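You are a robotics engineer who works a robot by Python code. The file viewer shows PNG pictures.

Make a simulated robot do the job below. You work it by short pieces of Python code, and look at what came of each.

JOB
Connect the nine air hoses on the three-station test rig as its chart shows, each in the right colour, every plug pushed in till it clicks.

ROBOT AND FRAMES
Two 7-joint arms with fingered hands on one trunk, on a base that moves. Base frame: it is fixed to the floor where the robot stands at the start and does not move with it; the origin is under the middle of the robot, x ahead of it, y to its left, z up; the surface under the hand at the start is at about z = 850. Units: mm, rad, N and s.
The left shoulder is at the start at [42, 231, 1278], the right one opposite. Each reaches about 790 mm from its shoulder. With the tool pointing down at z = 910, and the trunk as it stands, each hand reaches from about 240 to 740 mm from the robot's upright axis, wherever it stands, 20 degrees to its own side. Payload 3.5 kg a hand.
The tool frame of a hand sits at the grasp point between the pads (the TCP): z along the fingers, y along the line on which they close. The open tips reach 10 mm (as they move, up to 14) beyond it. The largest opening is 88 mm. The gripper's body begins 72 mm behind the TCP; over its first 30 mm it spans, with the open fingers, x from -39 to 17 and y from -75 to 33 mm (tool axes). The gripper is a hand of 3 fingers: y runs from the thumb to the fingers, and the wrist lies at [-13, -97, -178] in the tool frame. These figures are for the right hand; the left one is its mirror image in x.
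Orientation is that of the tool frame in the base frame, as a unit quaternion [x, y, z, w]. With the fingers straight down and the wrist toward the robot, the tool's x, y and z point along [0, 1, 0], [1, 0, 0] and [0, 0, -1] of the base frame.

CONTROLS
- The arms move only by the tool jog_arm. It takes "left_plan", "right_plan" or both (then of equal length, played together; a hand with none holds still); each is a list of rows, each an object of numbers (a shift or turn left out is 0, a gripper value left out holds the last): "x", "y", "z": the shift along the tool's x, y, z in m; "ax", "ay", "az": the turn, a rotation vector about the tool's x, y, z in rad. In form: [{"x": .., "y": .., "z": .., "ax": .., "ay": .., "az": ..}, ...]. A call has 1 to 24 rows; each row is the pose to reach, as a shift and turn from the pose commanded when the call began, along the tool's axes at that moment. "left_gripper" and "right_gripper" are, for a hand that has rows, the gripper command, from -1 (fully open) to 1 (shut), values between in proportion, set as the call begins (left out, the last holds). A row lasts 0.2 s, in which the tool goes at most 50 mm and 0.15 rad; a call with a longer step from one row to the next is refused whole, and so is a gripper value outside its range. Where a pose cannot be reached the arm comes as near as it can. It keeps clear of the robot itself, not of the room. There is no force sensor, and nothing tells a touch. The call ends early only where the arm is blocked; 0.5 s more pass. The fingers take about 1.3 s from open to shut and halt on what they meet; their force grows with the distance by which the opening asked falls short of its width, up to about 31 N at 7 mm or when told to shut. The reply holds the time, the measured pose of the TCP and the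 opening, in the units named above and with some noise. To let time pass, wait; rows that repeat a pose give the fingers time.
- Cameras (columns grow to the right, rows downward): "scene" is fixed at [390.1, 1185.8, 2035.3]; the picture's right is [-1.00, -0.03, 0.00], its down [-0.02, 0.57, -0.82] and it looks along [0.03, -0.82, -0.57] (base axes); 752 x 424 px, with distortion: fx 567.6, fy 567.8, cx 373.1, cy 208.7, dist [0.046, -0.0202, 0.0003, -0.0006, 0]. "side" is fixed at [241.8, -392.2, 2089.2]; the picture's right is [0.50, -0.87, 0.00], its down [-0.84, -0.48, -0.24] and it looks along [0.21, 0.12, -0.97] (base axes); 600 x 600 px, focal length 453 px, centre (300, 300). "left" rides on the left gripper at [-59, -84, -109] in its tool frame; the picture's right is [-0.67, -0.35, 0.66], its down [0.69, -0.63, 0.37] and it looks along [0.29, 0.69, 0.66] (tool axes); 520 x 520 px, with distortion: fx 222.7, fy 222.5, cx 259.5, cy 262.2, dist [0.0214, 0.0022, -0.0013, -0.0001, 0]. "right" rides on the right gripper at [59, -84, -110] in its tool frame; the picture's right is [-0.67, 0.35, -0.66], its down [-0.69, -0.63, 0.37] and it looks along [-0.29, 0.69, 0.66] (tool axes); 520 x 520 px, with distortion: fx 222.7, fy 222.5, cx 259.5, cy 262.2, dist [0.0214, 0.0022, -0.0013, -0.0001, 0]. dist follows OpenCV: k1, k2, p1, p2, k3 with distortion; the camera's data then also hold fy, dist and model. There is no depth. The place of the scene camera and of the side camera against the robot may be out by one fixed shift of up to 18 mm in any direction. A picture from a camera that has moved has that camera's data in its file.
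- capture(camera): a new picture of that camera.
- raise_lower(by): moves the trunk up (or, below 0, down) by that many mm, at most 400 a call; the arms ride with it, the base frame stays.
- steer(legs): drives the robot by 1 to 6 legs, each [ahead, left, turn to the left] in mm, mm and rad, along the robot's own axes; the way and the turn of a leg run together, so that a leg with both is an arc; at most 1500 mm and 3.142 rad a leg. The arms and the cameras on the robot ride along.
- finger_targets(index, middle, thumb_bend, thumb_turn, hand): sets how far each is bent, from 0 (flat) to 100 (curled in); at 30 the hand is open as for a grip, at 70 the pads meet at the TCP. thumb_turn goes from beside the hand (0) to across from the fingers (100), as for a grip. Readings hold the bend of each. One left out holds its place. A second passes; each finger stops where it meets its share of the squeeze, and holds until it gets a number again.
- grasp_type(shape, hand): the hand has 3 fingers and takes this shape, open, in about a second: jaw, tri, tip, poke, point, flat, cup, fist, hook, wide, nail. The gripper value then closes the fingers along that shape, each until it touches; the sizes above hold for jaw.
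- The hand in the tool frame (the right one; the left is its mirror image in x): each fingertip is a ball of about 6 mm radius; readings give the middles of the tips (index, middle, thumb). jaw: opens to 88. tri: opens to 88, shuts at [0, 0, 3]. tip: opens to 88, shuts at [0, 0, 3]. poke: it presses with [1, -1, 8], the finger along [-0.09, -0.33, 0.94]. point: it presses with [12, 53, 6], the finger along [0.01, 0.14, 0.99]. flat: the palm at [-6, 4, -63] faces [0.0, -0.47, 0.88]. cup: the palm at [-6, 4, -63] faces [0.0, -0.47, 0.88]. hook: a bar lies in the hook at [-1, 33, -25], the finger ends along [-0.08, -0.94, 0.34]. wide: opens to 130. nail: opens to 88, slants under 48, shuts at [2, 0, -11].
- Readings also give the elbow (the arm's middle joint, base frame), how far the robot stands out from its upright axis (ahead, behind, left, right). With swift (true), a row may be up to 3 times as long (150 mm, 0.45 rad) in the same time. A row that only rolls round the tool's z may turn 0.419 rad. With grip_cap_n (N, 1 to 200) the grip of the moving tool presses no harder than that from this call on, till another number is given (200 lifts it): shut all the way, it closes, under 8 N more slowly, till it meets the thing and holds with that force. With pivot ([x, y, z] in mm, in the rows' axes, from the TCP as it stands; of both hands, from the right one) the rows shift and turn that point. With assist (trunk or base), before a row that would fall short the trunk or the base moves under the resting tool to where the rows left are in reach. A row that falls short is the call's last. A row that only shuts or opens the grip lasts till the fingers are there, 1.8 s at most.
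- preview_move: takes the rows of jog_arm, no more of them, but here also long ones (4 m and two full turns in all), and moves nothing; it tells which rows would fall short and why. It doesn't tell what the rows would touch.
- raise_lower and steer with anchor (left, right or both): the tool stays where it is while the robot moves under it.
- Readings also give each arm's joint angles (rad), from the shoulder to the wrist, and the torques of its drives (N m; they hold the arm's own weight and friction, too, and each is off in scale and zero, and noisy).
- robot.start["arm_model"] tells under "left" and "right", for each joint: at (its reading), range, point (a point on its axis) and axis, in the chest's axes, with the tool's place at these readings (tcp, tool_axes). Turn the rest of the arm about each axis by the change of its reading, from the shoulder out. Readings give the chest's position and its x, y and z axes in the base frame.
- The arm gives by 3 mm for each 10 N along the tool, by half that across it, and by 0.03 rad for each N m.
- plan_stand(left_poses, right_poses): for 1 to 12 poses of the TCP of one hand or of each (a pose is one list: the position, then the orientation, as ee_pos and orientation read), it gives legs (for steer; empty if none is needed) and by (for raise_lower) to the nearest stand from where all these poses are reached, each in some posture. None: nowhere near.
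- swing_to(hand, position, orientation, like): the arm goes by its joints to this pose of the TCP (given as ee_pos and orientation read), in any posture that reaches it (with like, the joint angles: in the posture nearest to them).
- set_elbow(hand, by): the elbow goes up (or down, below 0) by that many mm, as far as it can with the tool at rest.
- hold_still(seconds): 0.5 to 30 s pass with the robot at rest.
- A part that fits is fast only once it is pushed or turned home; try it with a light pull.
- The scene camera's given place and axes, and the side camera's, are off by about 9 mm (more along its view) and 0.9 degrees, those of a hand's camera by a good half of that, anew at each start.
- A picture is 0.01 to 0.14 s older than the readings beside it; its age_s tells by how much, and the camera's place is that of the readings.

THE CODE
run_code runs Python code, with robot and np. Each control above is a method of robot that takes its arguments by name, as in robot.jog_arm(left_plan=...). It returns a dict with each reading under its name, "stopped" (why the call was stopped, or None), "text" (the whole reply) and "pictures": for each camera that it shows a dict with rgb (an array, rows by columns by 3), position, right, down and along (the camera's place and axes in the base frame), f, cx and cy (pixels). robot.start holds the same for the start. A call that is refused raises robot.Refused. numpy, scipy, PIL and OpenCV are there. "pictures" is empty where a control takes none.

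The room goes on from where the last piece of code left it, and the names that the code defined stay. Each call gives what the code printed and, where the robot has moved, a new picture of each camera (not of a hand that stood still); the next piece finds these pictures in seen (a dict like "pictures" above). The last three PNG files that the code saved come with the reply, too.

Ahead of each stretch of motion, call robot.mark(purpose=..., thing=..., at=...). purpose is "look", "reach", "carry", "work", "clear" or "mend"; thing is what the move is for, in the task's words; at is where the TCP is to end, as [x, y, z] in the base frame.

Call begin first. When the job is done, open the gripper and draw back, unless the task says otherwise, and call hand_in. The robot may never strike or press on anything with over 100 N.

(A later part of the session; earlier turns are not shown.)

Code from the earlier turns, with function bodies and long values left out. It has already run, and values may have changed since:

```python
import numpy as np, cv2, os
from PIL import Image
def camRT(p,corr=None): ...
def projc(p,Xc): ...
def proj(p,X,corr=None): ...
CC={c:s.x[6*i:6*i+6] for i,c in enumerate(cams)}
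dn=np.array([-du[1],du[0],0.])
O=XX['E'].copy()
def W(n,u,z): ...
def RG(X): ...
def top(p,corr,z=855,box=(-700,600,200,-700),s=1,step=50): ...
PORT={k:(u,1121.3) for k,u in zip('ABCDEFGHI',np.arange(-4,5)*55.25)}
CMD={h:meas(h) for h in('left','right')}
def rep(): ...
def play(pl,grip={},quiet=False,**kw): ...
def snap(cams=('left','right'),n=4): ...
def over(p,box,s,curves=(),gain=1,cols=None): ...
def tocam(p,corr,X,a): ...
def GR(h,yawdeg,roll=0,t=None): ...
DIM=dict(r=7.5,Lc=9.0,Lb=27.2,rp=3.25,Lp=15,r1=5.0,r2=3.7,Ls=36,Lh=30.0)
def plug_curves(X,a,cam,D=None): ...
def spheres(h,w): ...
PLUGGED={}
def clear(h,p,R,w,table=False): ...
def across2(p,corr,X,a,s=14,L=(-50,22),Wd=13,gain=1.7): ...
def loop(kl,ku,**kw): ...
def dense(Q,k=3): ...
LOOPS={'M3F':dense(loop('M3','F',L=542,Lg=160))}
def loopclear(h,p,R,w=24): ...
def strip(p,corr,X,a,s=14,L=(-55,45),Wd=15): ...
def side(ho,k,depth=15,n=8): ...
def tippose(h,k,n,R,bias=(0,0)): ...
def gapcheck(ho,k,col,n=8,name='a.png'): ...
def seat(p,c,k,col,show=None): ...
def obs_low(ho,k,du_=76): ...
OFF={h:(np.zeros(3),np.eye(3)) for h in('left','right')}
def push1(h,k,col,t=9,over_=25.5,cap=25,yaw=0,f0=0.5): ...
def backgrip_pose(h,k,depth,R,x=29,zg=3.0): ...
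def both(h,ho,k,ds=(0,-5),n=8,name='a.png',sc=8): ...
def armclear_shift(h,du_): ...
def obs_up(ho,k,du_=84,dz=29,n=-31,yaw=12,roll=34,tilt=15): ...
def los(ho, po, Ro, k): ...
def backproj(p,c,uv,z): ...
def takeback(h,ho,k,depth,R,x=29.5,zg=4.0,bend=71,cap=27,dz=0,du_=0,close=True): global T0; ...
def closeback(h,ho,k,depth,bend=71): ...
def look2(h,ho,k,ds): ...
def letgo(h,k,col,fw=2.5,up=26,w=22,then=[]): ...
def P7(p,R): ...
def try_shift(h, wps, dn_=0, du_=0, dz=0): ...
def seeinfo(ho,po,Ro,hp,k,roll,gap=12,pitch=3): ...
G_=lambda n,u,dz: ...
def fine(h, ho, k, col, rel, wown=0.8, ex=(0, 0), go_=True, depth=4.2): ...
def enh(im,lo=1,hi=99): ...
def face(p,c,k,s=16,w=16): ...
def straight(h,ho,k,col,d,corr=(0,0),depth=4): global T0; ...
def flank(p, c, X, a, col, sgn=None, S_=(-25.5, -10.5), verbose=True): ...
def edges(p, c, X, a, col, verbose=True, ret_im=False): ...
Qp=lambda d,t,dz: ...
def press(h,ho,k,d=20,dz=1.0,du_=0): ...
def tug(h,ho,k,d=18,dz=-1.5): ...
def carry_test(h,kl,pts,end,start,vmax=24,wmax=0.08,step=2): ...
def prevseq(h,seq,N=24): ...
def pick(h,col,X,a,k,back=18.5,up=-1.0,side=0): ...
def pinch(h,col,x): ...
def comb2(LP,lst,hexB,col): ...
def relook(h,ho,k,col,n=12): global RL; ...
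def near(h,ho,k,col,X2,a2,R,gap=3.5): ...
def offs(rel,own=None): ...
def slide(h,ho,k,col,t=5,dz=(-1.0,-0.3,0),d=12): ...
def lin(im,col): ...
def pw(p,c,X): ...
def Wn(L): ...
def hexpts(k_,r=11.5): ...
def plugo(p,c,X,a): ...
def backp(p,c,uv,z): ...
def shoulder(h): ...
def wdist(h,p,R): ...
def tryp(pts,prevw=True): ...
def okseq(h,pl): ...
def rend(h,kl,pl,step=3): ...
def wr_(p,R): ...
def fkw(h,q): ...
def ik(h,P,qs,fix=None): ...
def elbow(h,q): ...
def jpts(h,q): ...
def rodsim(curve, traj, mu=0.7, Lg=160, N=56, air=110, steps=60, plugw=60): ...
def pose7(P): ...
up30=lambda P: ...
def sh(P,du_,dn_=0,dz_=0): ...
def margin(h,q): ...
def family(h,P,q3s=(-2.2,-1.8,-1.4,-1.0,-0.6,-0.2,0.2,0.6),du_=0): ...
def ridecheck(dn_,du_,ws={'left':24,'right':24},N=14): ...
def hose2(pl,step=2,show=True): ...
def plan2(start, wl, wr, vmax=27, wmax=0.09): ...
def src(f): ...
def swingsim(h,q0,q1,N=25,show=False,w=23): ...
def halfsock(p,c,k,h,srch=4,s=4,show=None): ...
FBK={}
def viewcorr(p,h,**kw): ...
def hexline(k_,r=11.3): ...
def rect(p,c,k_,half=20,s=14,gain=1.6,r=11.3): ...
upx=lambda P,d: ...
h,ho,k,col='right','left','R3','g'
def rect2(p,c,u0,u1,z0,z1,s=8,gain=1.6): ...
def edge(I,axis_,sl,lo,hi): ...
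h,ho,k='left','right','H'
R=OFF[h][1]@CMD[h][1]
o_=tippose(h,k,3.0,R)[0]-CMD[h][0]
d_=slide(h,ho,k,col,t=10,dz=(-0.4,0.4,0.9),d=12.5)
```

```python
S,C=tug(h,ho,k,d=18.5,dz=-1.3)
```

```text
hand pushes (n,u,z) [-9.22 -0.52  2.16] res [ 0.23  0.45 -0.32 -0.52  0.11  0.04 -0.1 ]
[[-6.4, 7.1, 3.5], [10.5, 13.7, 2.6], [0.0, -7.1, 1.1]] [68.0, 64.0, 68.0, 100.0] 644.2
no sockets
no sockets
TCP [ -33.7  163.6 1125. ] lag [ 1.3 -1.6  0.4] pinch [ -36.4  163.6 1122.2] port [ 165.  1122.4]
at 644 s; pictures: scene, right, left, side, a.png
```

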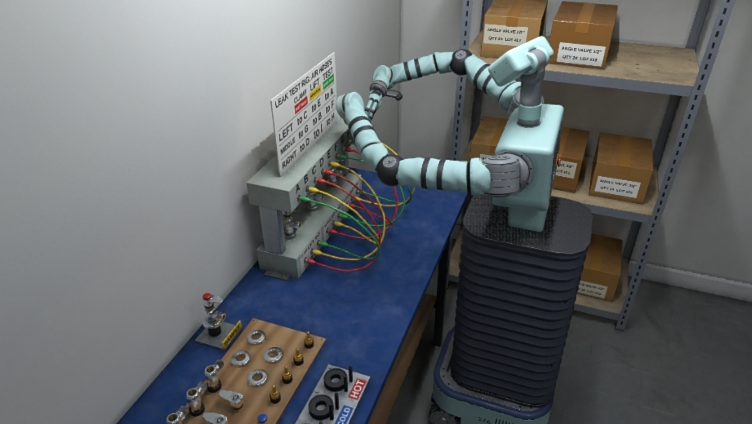

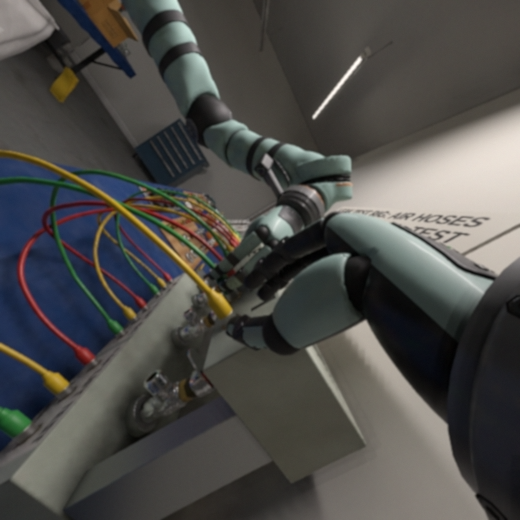

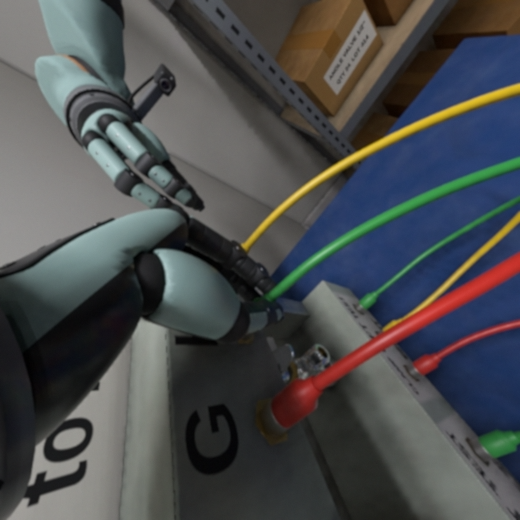

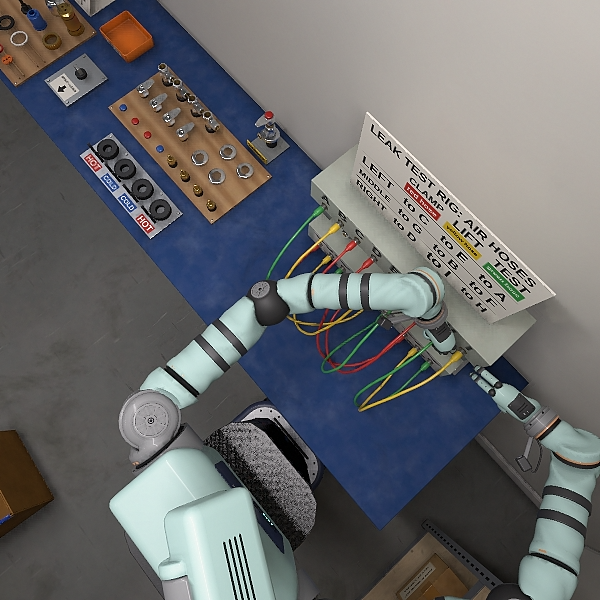

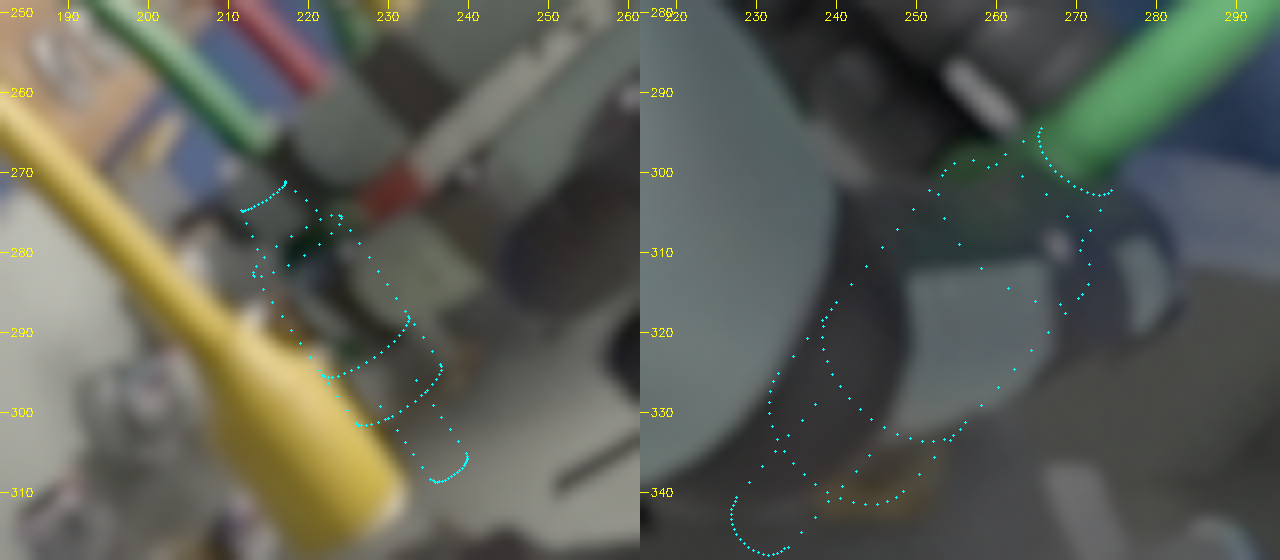

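```python
letgo(h,k,col,w=22); FBK.clear(); LOOPS['R3H']=dense(loop('R3','H',L=542,Lg=160))
q,co=gapcheck(ho,k,col,n=16)
for kk,cc in(('I','y'),('H','g'),('G','r')): seat(q,co,kk,cc)
u0=proj(q,W(-20,*PORT['H'])[None],co)[0].round().astype(int)
pts=[projc(q,plug_curves(*tocam(q,co,W(d,*PORT[kk]),dn),np.zeros(3),DIM)) for kk,d in(('I',-0.8),('H',-0.8),('G',-0.8))]
Image.fromarray(over(q,(u0[0]-35,u0[1]-35,u0[0]+35,u0[1]+40),12,pts,2.0,[(0,255,255)]*4)).save('b.png'); rep()
```

```text
no sockets
I right shoulder n -1.1 lat [0.3 2.3] [2.1 2.5] dist 220.0 behind 23.0 rms 0.91
H right shoulder n -0.75 lat [-0.5  1.5] [-1.4  0.5] dist 269.0 behind 19.0 rms 0.79
G right shoulder n -2.49 lat [-0.4  0.5] [1.  1.9] dist 319.0 behind 16.0 rms 1.08
left nuz [ -38.6  166.1 1148.7] err [ 0.2  0.9 -0.1] rot(mrad) [ 3. -0.  2.] w 23.9 q [1.508, 0.457, -0.74, 1.103, 2.053, -1.663, -0.241] elbow [-259. -109. 1223.]
right nuz [ -30.7  276.8 1161.3] err [0.3 1.8 0.9] rot(mrad) [-4.  1.  1.] w 22.5 q [1.815, 0.953, -1.965, 1.073, -0.068, 1.389, 0.757] elbow [-303.  522. 1319.]
clock 645.8 chest [-616.8  149.  1220.5]
at 646 s; pictures: scene, left, side, a.png, b.png
```

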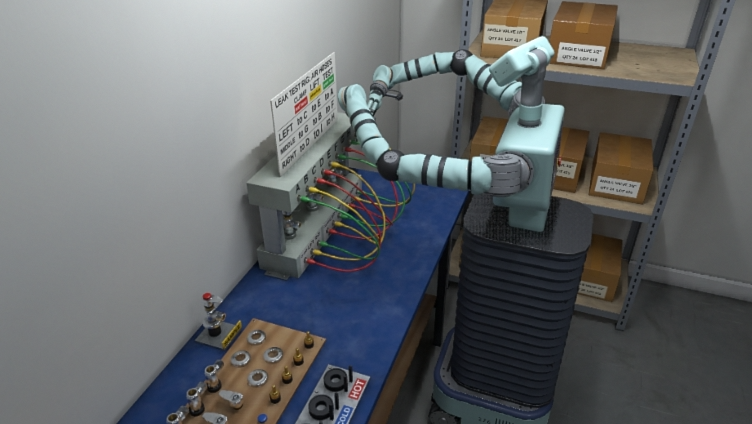

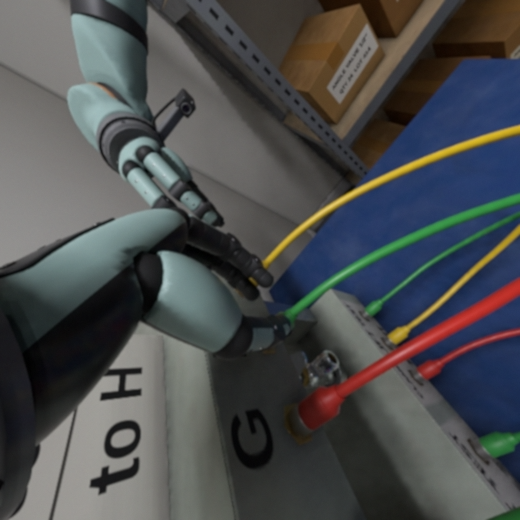

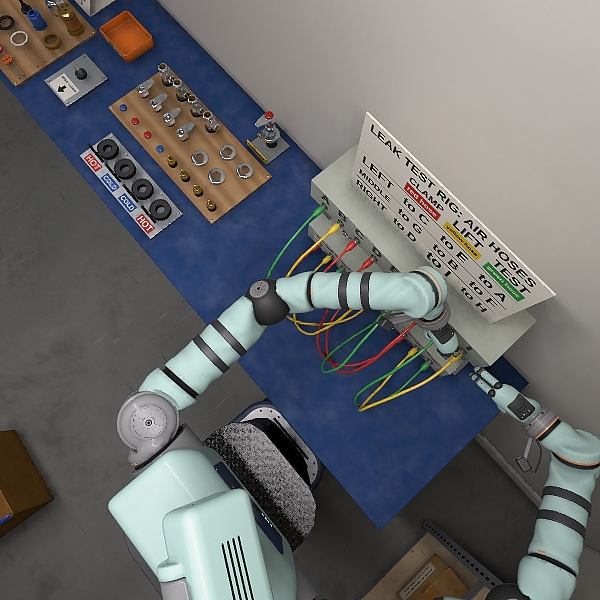

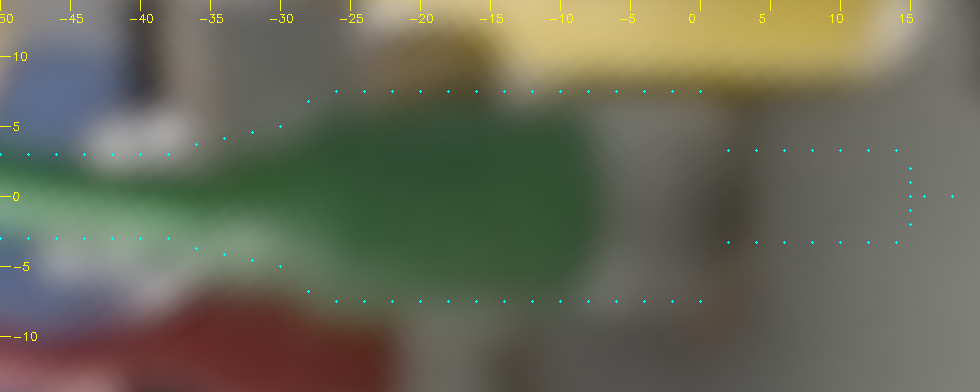

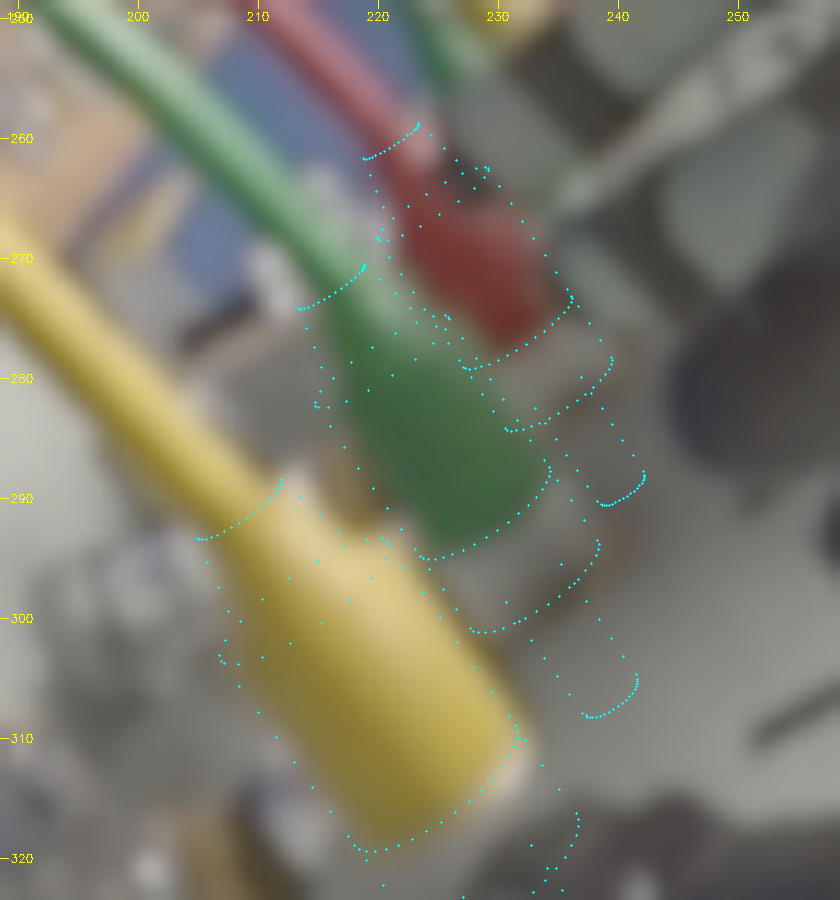

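```python
for hh in('left','right'): OFF[hh]=(np.zeros(3),np.eye(3))
wl=[(W(-85,140,1192),GR('left',3,3,10)),(W(-240,20,1215),GR('left',10,10,12))]
wr=[(W(-78,297,1195),GR('right',8,30,14)),(W(-240,330,1215),GR('right',-5,18,12))]
pa=plan2(CMD,wl,wr,vmax=40,wmax=0.1); N=len(pa['left'])
for i in range(N):
    w_=min(88,24+14*(i+1)); A=[]
    for hh in pa:
        P_,r_,K_=spheres(hh,w_); A.append((pa[hh][i][0]+P_@pa[hh][i][1].T,r_))
    gap=(np.linalg.norm(A[0][0][:,None]-A[1][0][None],axis=2)-A[0][1][:,None]-A[1][1][None]).min()
    print(i,w_,[(clear(hh,*pa[hh][i],w_)[0][0],loopclear(hh,*pa[hh][i],w_)[0][0]) for hh in pa],round(gap))
oks=[okseq(hh,pa[hh]) for hh in pa]; print(oks)
if oks==['OK','OK']:
    robot.mark(purpose='clear',thing='test rig with all nine hoses connected',at=[float(v) for v in pa['left'][-1][0]])
    play(pa,{'left':-1,'right':-1},grip_cap_n=200)
```

```text
0 38 [(29.1, 34), (32.4, 63)] 54
1 52 [(58.2, 55), (62.7, 85)] 68
2 66 [(80.1, 71), (90.3, 99)] 81
3 80 [(102.4, 78), (117.1, 111)] 93
4 88 [(126.6, 89), (143.2, 122)] 112
5 88 [(150.0, 106), (167.4, 133)] 138
6 88 [(175.3, 127), (190.9, 144)] 166
7 88 [(195.2, 132), (209.2, 153)] 187
8 88 [(204.0, 136), (218.0, 157)] 197
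['OK', 'OK']
left nuz [-244.    19.7 1217. ] err [-4.  -0.3  2. ] rot(mrad) [ 1. -0. -1.] w 87.7 q [1.136, 1.274, -0.4, 2.241, 2.258, -1.414, 0.239] elbow [-389. -332. 1242.]
right nuz [-240.   331.4 1215.7] err [0.  1.4 0.7] rot(mrad) [-0. -4.  3.] w 81.6 q [2.464, 1.749, -2.18, 2.19, -0.66, 0.826, 1.789] elbow [-510.  650. 1367.]
clock 648.7 chest [-619.1  149.7 1218.4]
at 649 s; pictures: scene, right, left, side
```

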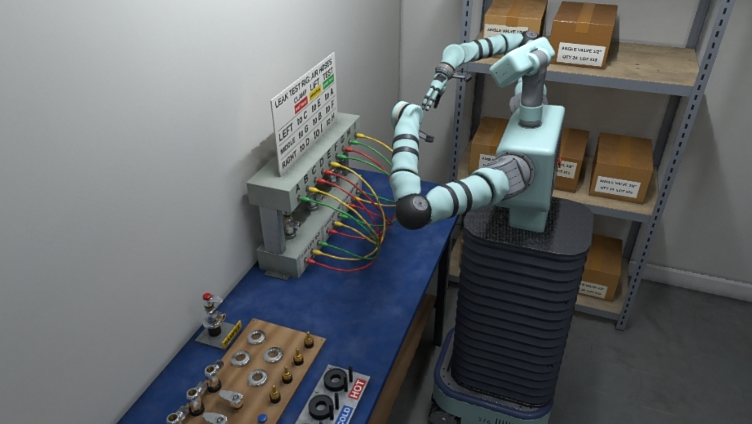

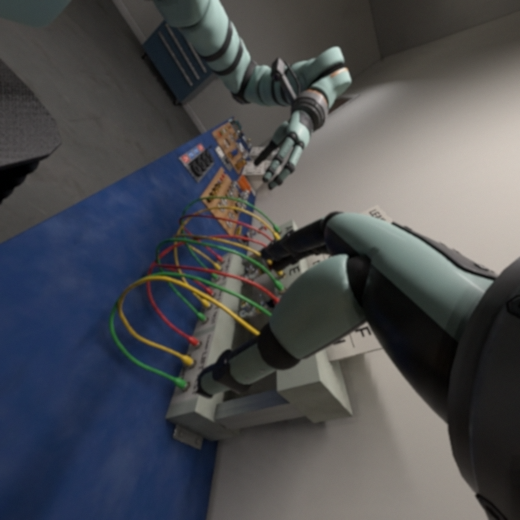

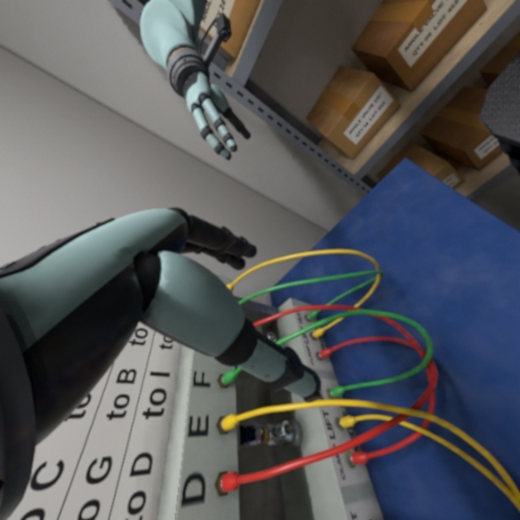

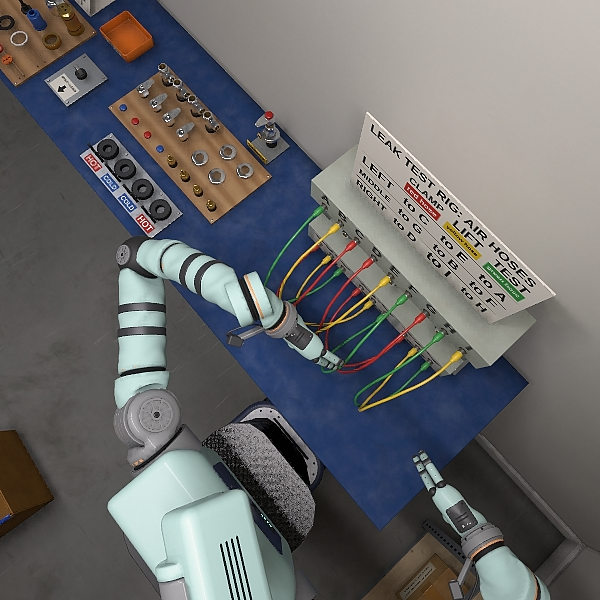

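```python
S=snap(('side','scene'),12); P=S['side']
up_=top(P,CC['side'],1122.4,(-260,260,14,-50),3,10); lo_=top(P,CC['side'],886.3,(-260,260,14,-50),3,10)
Image.fromarray(np.vstack([up_,lo_])).save('a.png')
def face(p,c,n_,u0,u1,z0,z1,s=2.2):
    A,B=np.meshgrid(np.arange(u0*s,u1*s)/s,np.arange(z1*s,z0*s,-1)/s); R,t=camRT(p,c); uv=projc(p,(W(0*A+n_,A,B)-t)@R).astype(np.float32)
    return np.clip(cv2.remap(p['rgb'].astype(np.float32),uv[...,0],uv[...,1],cv2.INTER_CUBIC)*1.2,0,255).astype(np.uint8)
Image.fromarray(face(P,CC['side'],60,-230,230,1170,1430)).save('t.png')
sc=S['scene']['rgb'][110:290,240:430]; Image.fromarray(cv2.resize(sc,None,fx=5,fy=5,interpolation=cv2.INTER_CUBIC)).save('b.png')
for kk in PORT: seat(P,CC['side'],kk,PLUGGED[kk])
```

```text
A side shoulder n -1.53 lat [-0.9  0.4] [1.7 1.6] dist 1059.0 behind 19.0 rms 1.12
B side shoulder n -1.62 lat [-0.3  0.1] [0.3 0.1] dist 1045.0 behind 19.0 rms 0.94
C side shoulder n -0.97 lat [-0.4  0.2] [1.6 0.3] dist 1034.0 behind 19.0 rms 1.34
D side shoulder n -0.76 lat [-0.2 -0.2] [-0.2  1.2] dist 1026.0 behind 20.0 rms 1.38
E side shoulder n -0.39 lat [-0.3 -0. ] [-0.4  0.2] dist 1020.0 behind 20.0 rms 0.98
F side shoulder n -2.18 lat [-0.6  0.4] [ 0.4 -0.3] dist 1017.0 behind 20.0 rms 1.31
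G side shoulder n -0.5 lat [-0.3 -0.2] [-0.1  1.3] dist 1018.0 behind 20.0 rms 1.33
H side shoulder n 0.11 lat [-0.6 -0.2] [-0.7  1.6] dist 1021.0 behind 20.0 rms 1.21
I side shoulder n -0.06 lat [-0.3 -0.1] [-0.7  0.5] dist 1027.0 behind 19.0 rms 0.96
L1 side shoulder n -5.83 lat [-0.7 -0. ] [-3.6 -0.1] dist 1276.0 behind 16.0 rms 1.8
L2 side shoulder n -0.56 lat [0.1 0.1] [1.3 0.2] dist 1266.0 behind 16.0 rms 1.38
L3 side shoulder n -3.13 lat [ 0.  -0.1] [0.4 0. ] dist 1258.0 behind 16.0 rms 1.37
M1 side shoulder n -2.05 lat [-0.4  0.8] [-0.1 -0.3] dist 1248.0 behind 16.0 rms 1.36
M2 side shoulder n -1.29 lat [-0.1  0. ] [-1.3 -0.3] dist 1244.0 behind 16.0 rms 1.87
M3 side shoulder n -2.62 lat [-0.1  0.3] [ 2.6 -1. ] dist 1242.0 behind 16.0 rms 3.24
R1 side shoulder n -2.68 lat [-0.6 -0.4] [-4.5  1.1] dist 1243.0 behind 16.0 rms 2.94
R2 side shoulder n 0.02 lat [0.2 0. ] [0.6 0.2] dist 1246.0 behind 16.0 rms 1.05
R3 side shoulder n -1.62 lat [-0.2 -0. ] [-0.6  0.4] dist 1250.0 behind 16.0 rms 1.29
at 657 s; pictures: a.png, t.png, b.png
```

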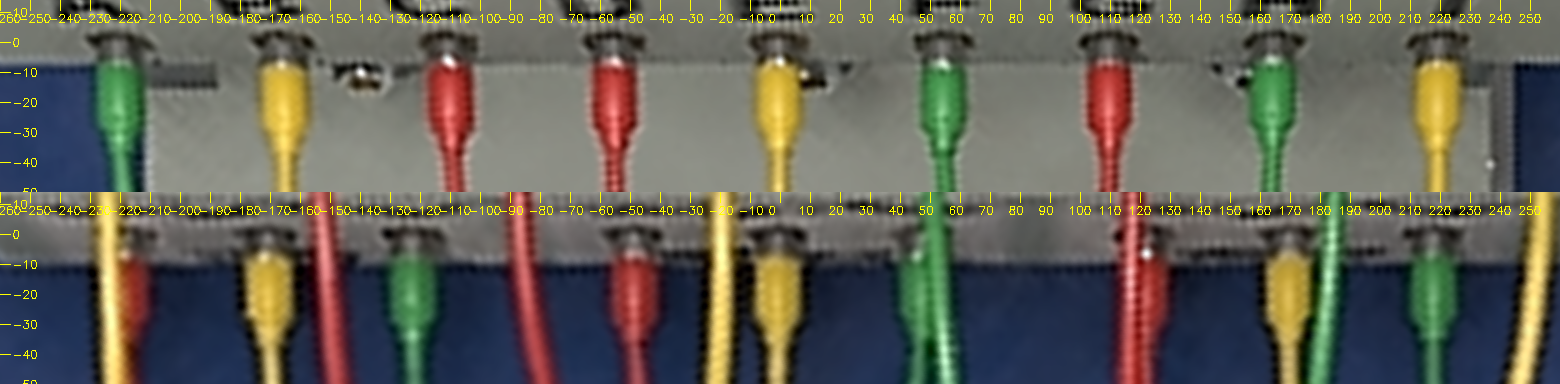

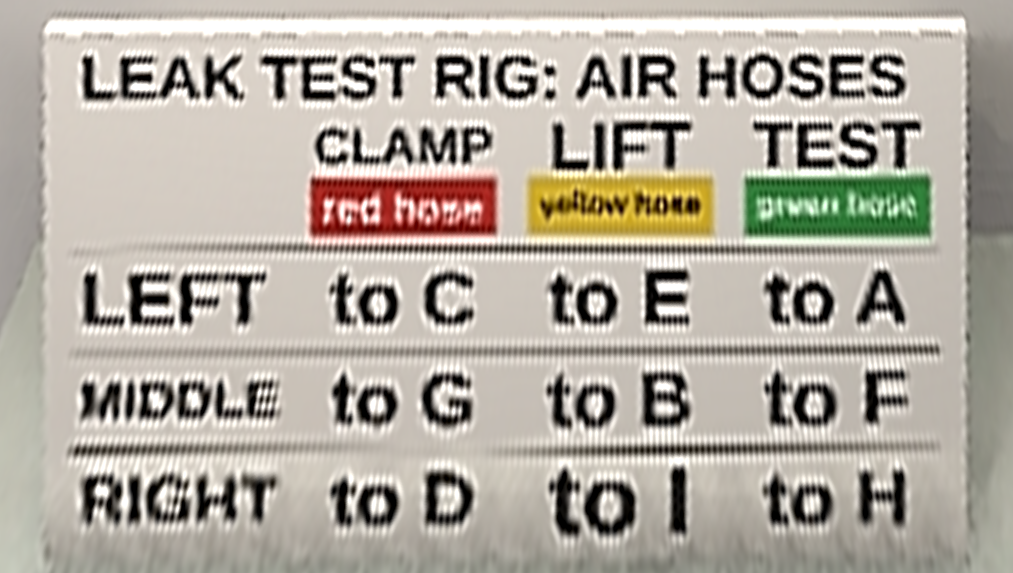

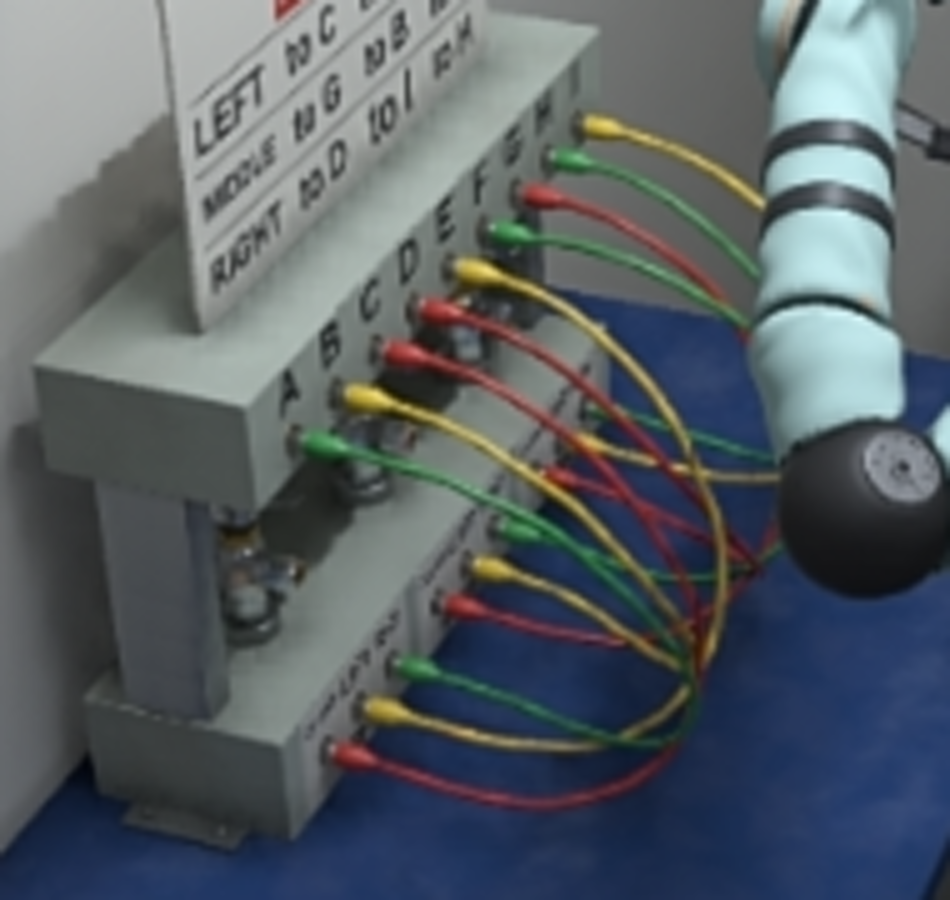

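```python
q=snap(('scene',),30)['scene']; c=CC['scene']
for kk in('L1','L2','L3','M1','M2','A','B','C','D'): seat(q,c,kk,PLUGGED[kk])
ims=[]
for kk in('L1','L2','L3','M1'):
    ims.append(across2(q,c,W(0,*PORT[kk]),dn,s=10,L=(-50,15),Wd=12))
Image.fromarray(np.vstack(ims)).save('a.png')
for kk in('L1','M1','C','D'):
    st=strip(q,c,W(0,*PORT[kk]),dn,10,(-50,15),3).astype(float); red=(st[...,0]-st[...,1]).mean(0); s_=np.linspace(-50,15,len(red)); pk=red[(s_>-28)&(s_<-12)].max(); i=np.where((s_>-20)&(red<0.5*pk))[0][0]; print(kk,'front edge of red body at',s_[i].round(1))
```

```text
L1 scene shoulder n -2.48 lat [0.3 0.3] [1.2 1.8] dist 1830.0 behind 23.0 rms 1.55
L2 scene shoulder n -1.04 lat [-0.5 -0.1] [-0.  -0.8] dist 1863.0 behind 22.0 rms 1.29
L3 scene shoulder n -3.68 lat [-0.3 -0.3] [1.1 0.4] dist 1897.0 behind 22.0 rms 1.53
M1 scene shoulder n -3.44 lat [0.  0.4] [1.5 0.8] dist 1949.0 behind 21.0 rms 1.57
M2 scene shoulder n -1.58 lat [-0.4 -0.2] [-0.2  0.3] dist 1984.0 behind 21.0 rms 1.15
A scene shoulder n -2.23 lat [ 0.8 -0.3] [1.8 1.4] dist 1692.0 behind 25.0 rms 1.09
B scene shoulder n -5.97 lat [0.2 1.5] [-0.1 -0. ] dist 1732.0 behind 24.0 rms 2.01
C scene shoulder n -4.05 lat [ 0.2 -0.5] [0.7 1.1] dist 1774.0 behind 24.0 rms 1.69
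D scene shoulder n -2.67 lat [-0.4 -0.4] [ 0.6 -0. ] dist 1816.0 behind 23.0 rms 1.48
L1 front edge of red body at -6.6
M1 front edge of red body at -6.8
C front edge of red body at -7.7
D front edge of red body at -6.7
at 667 s; pictures: a.png
```

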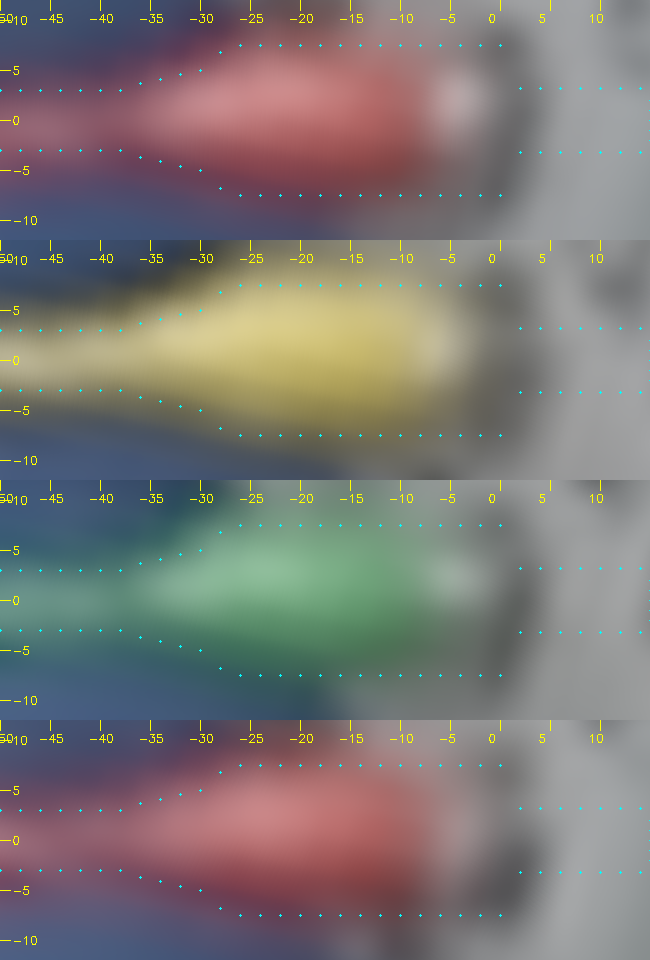

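Request:
hand_in()

```text
Handed in.
```

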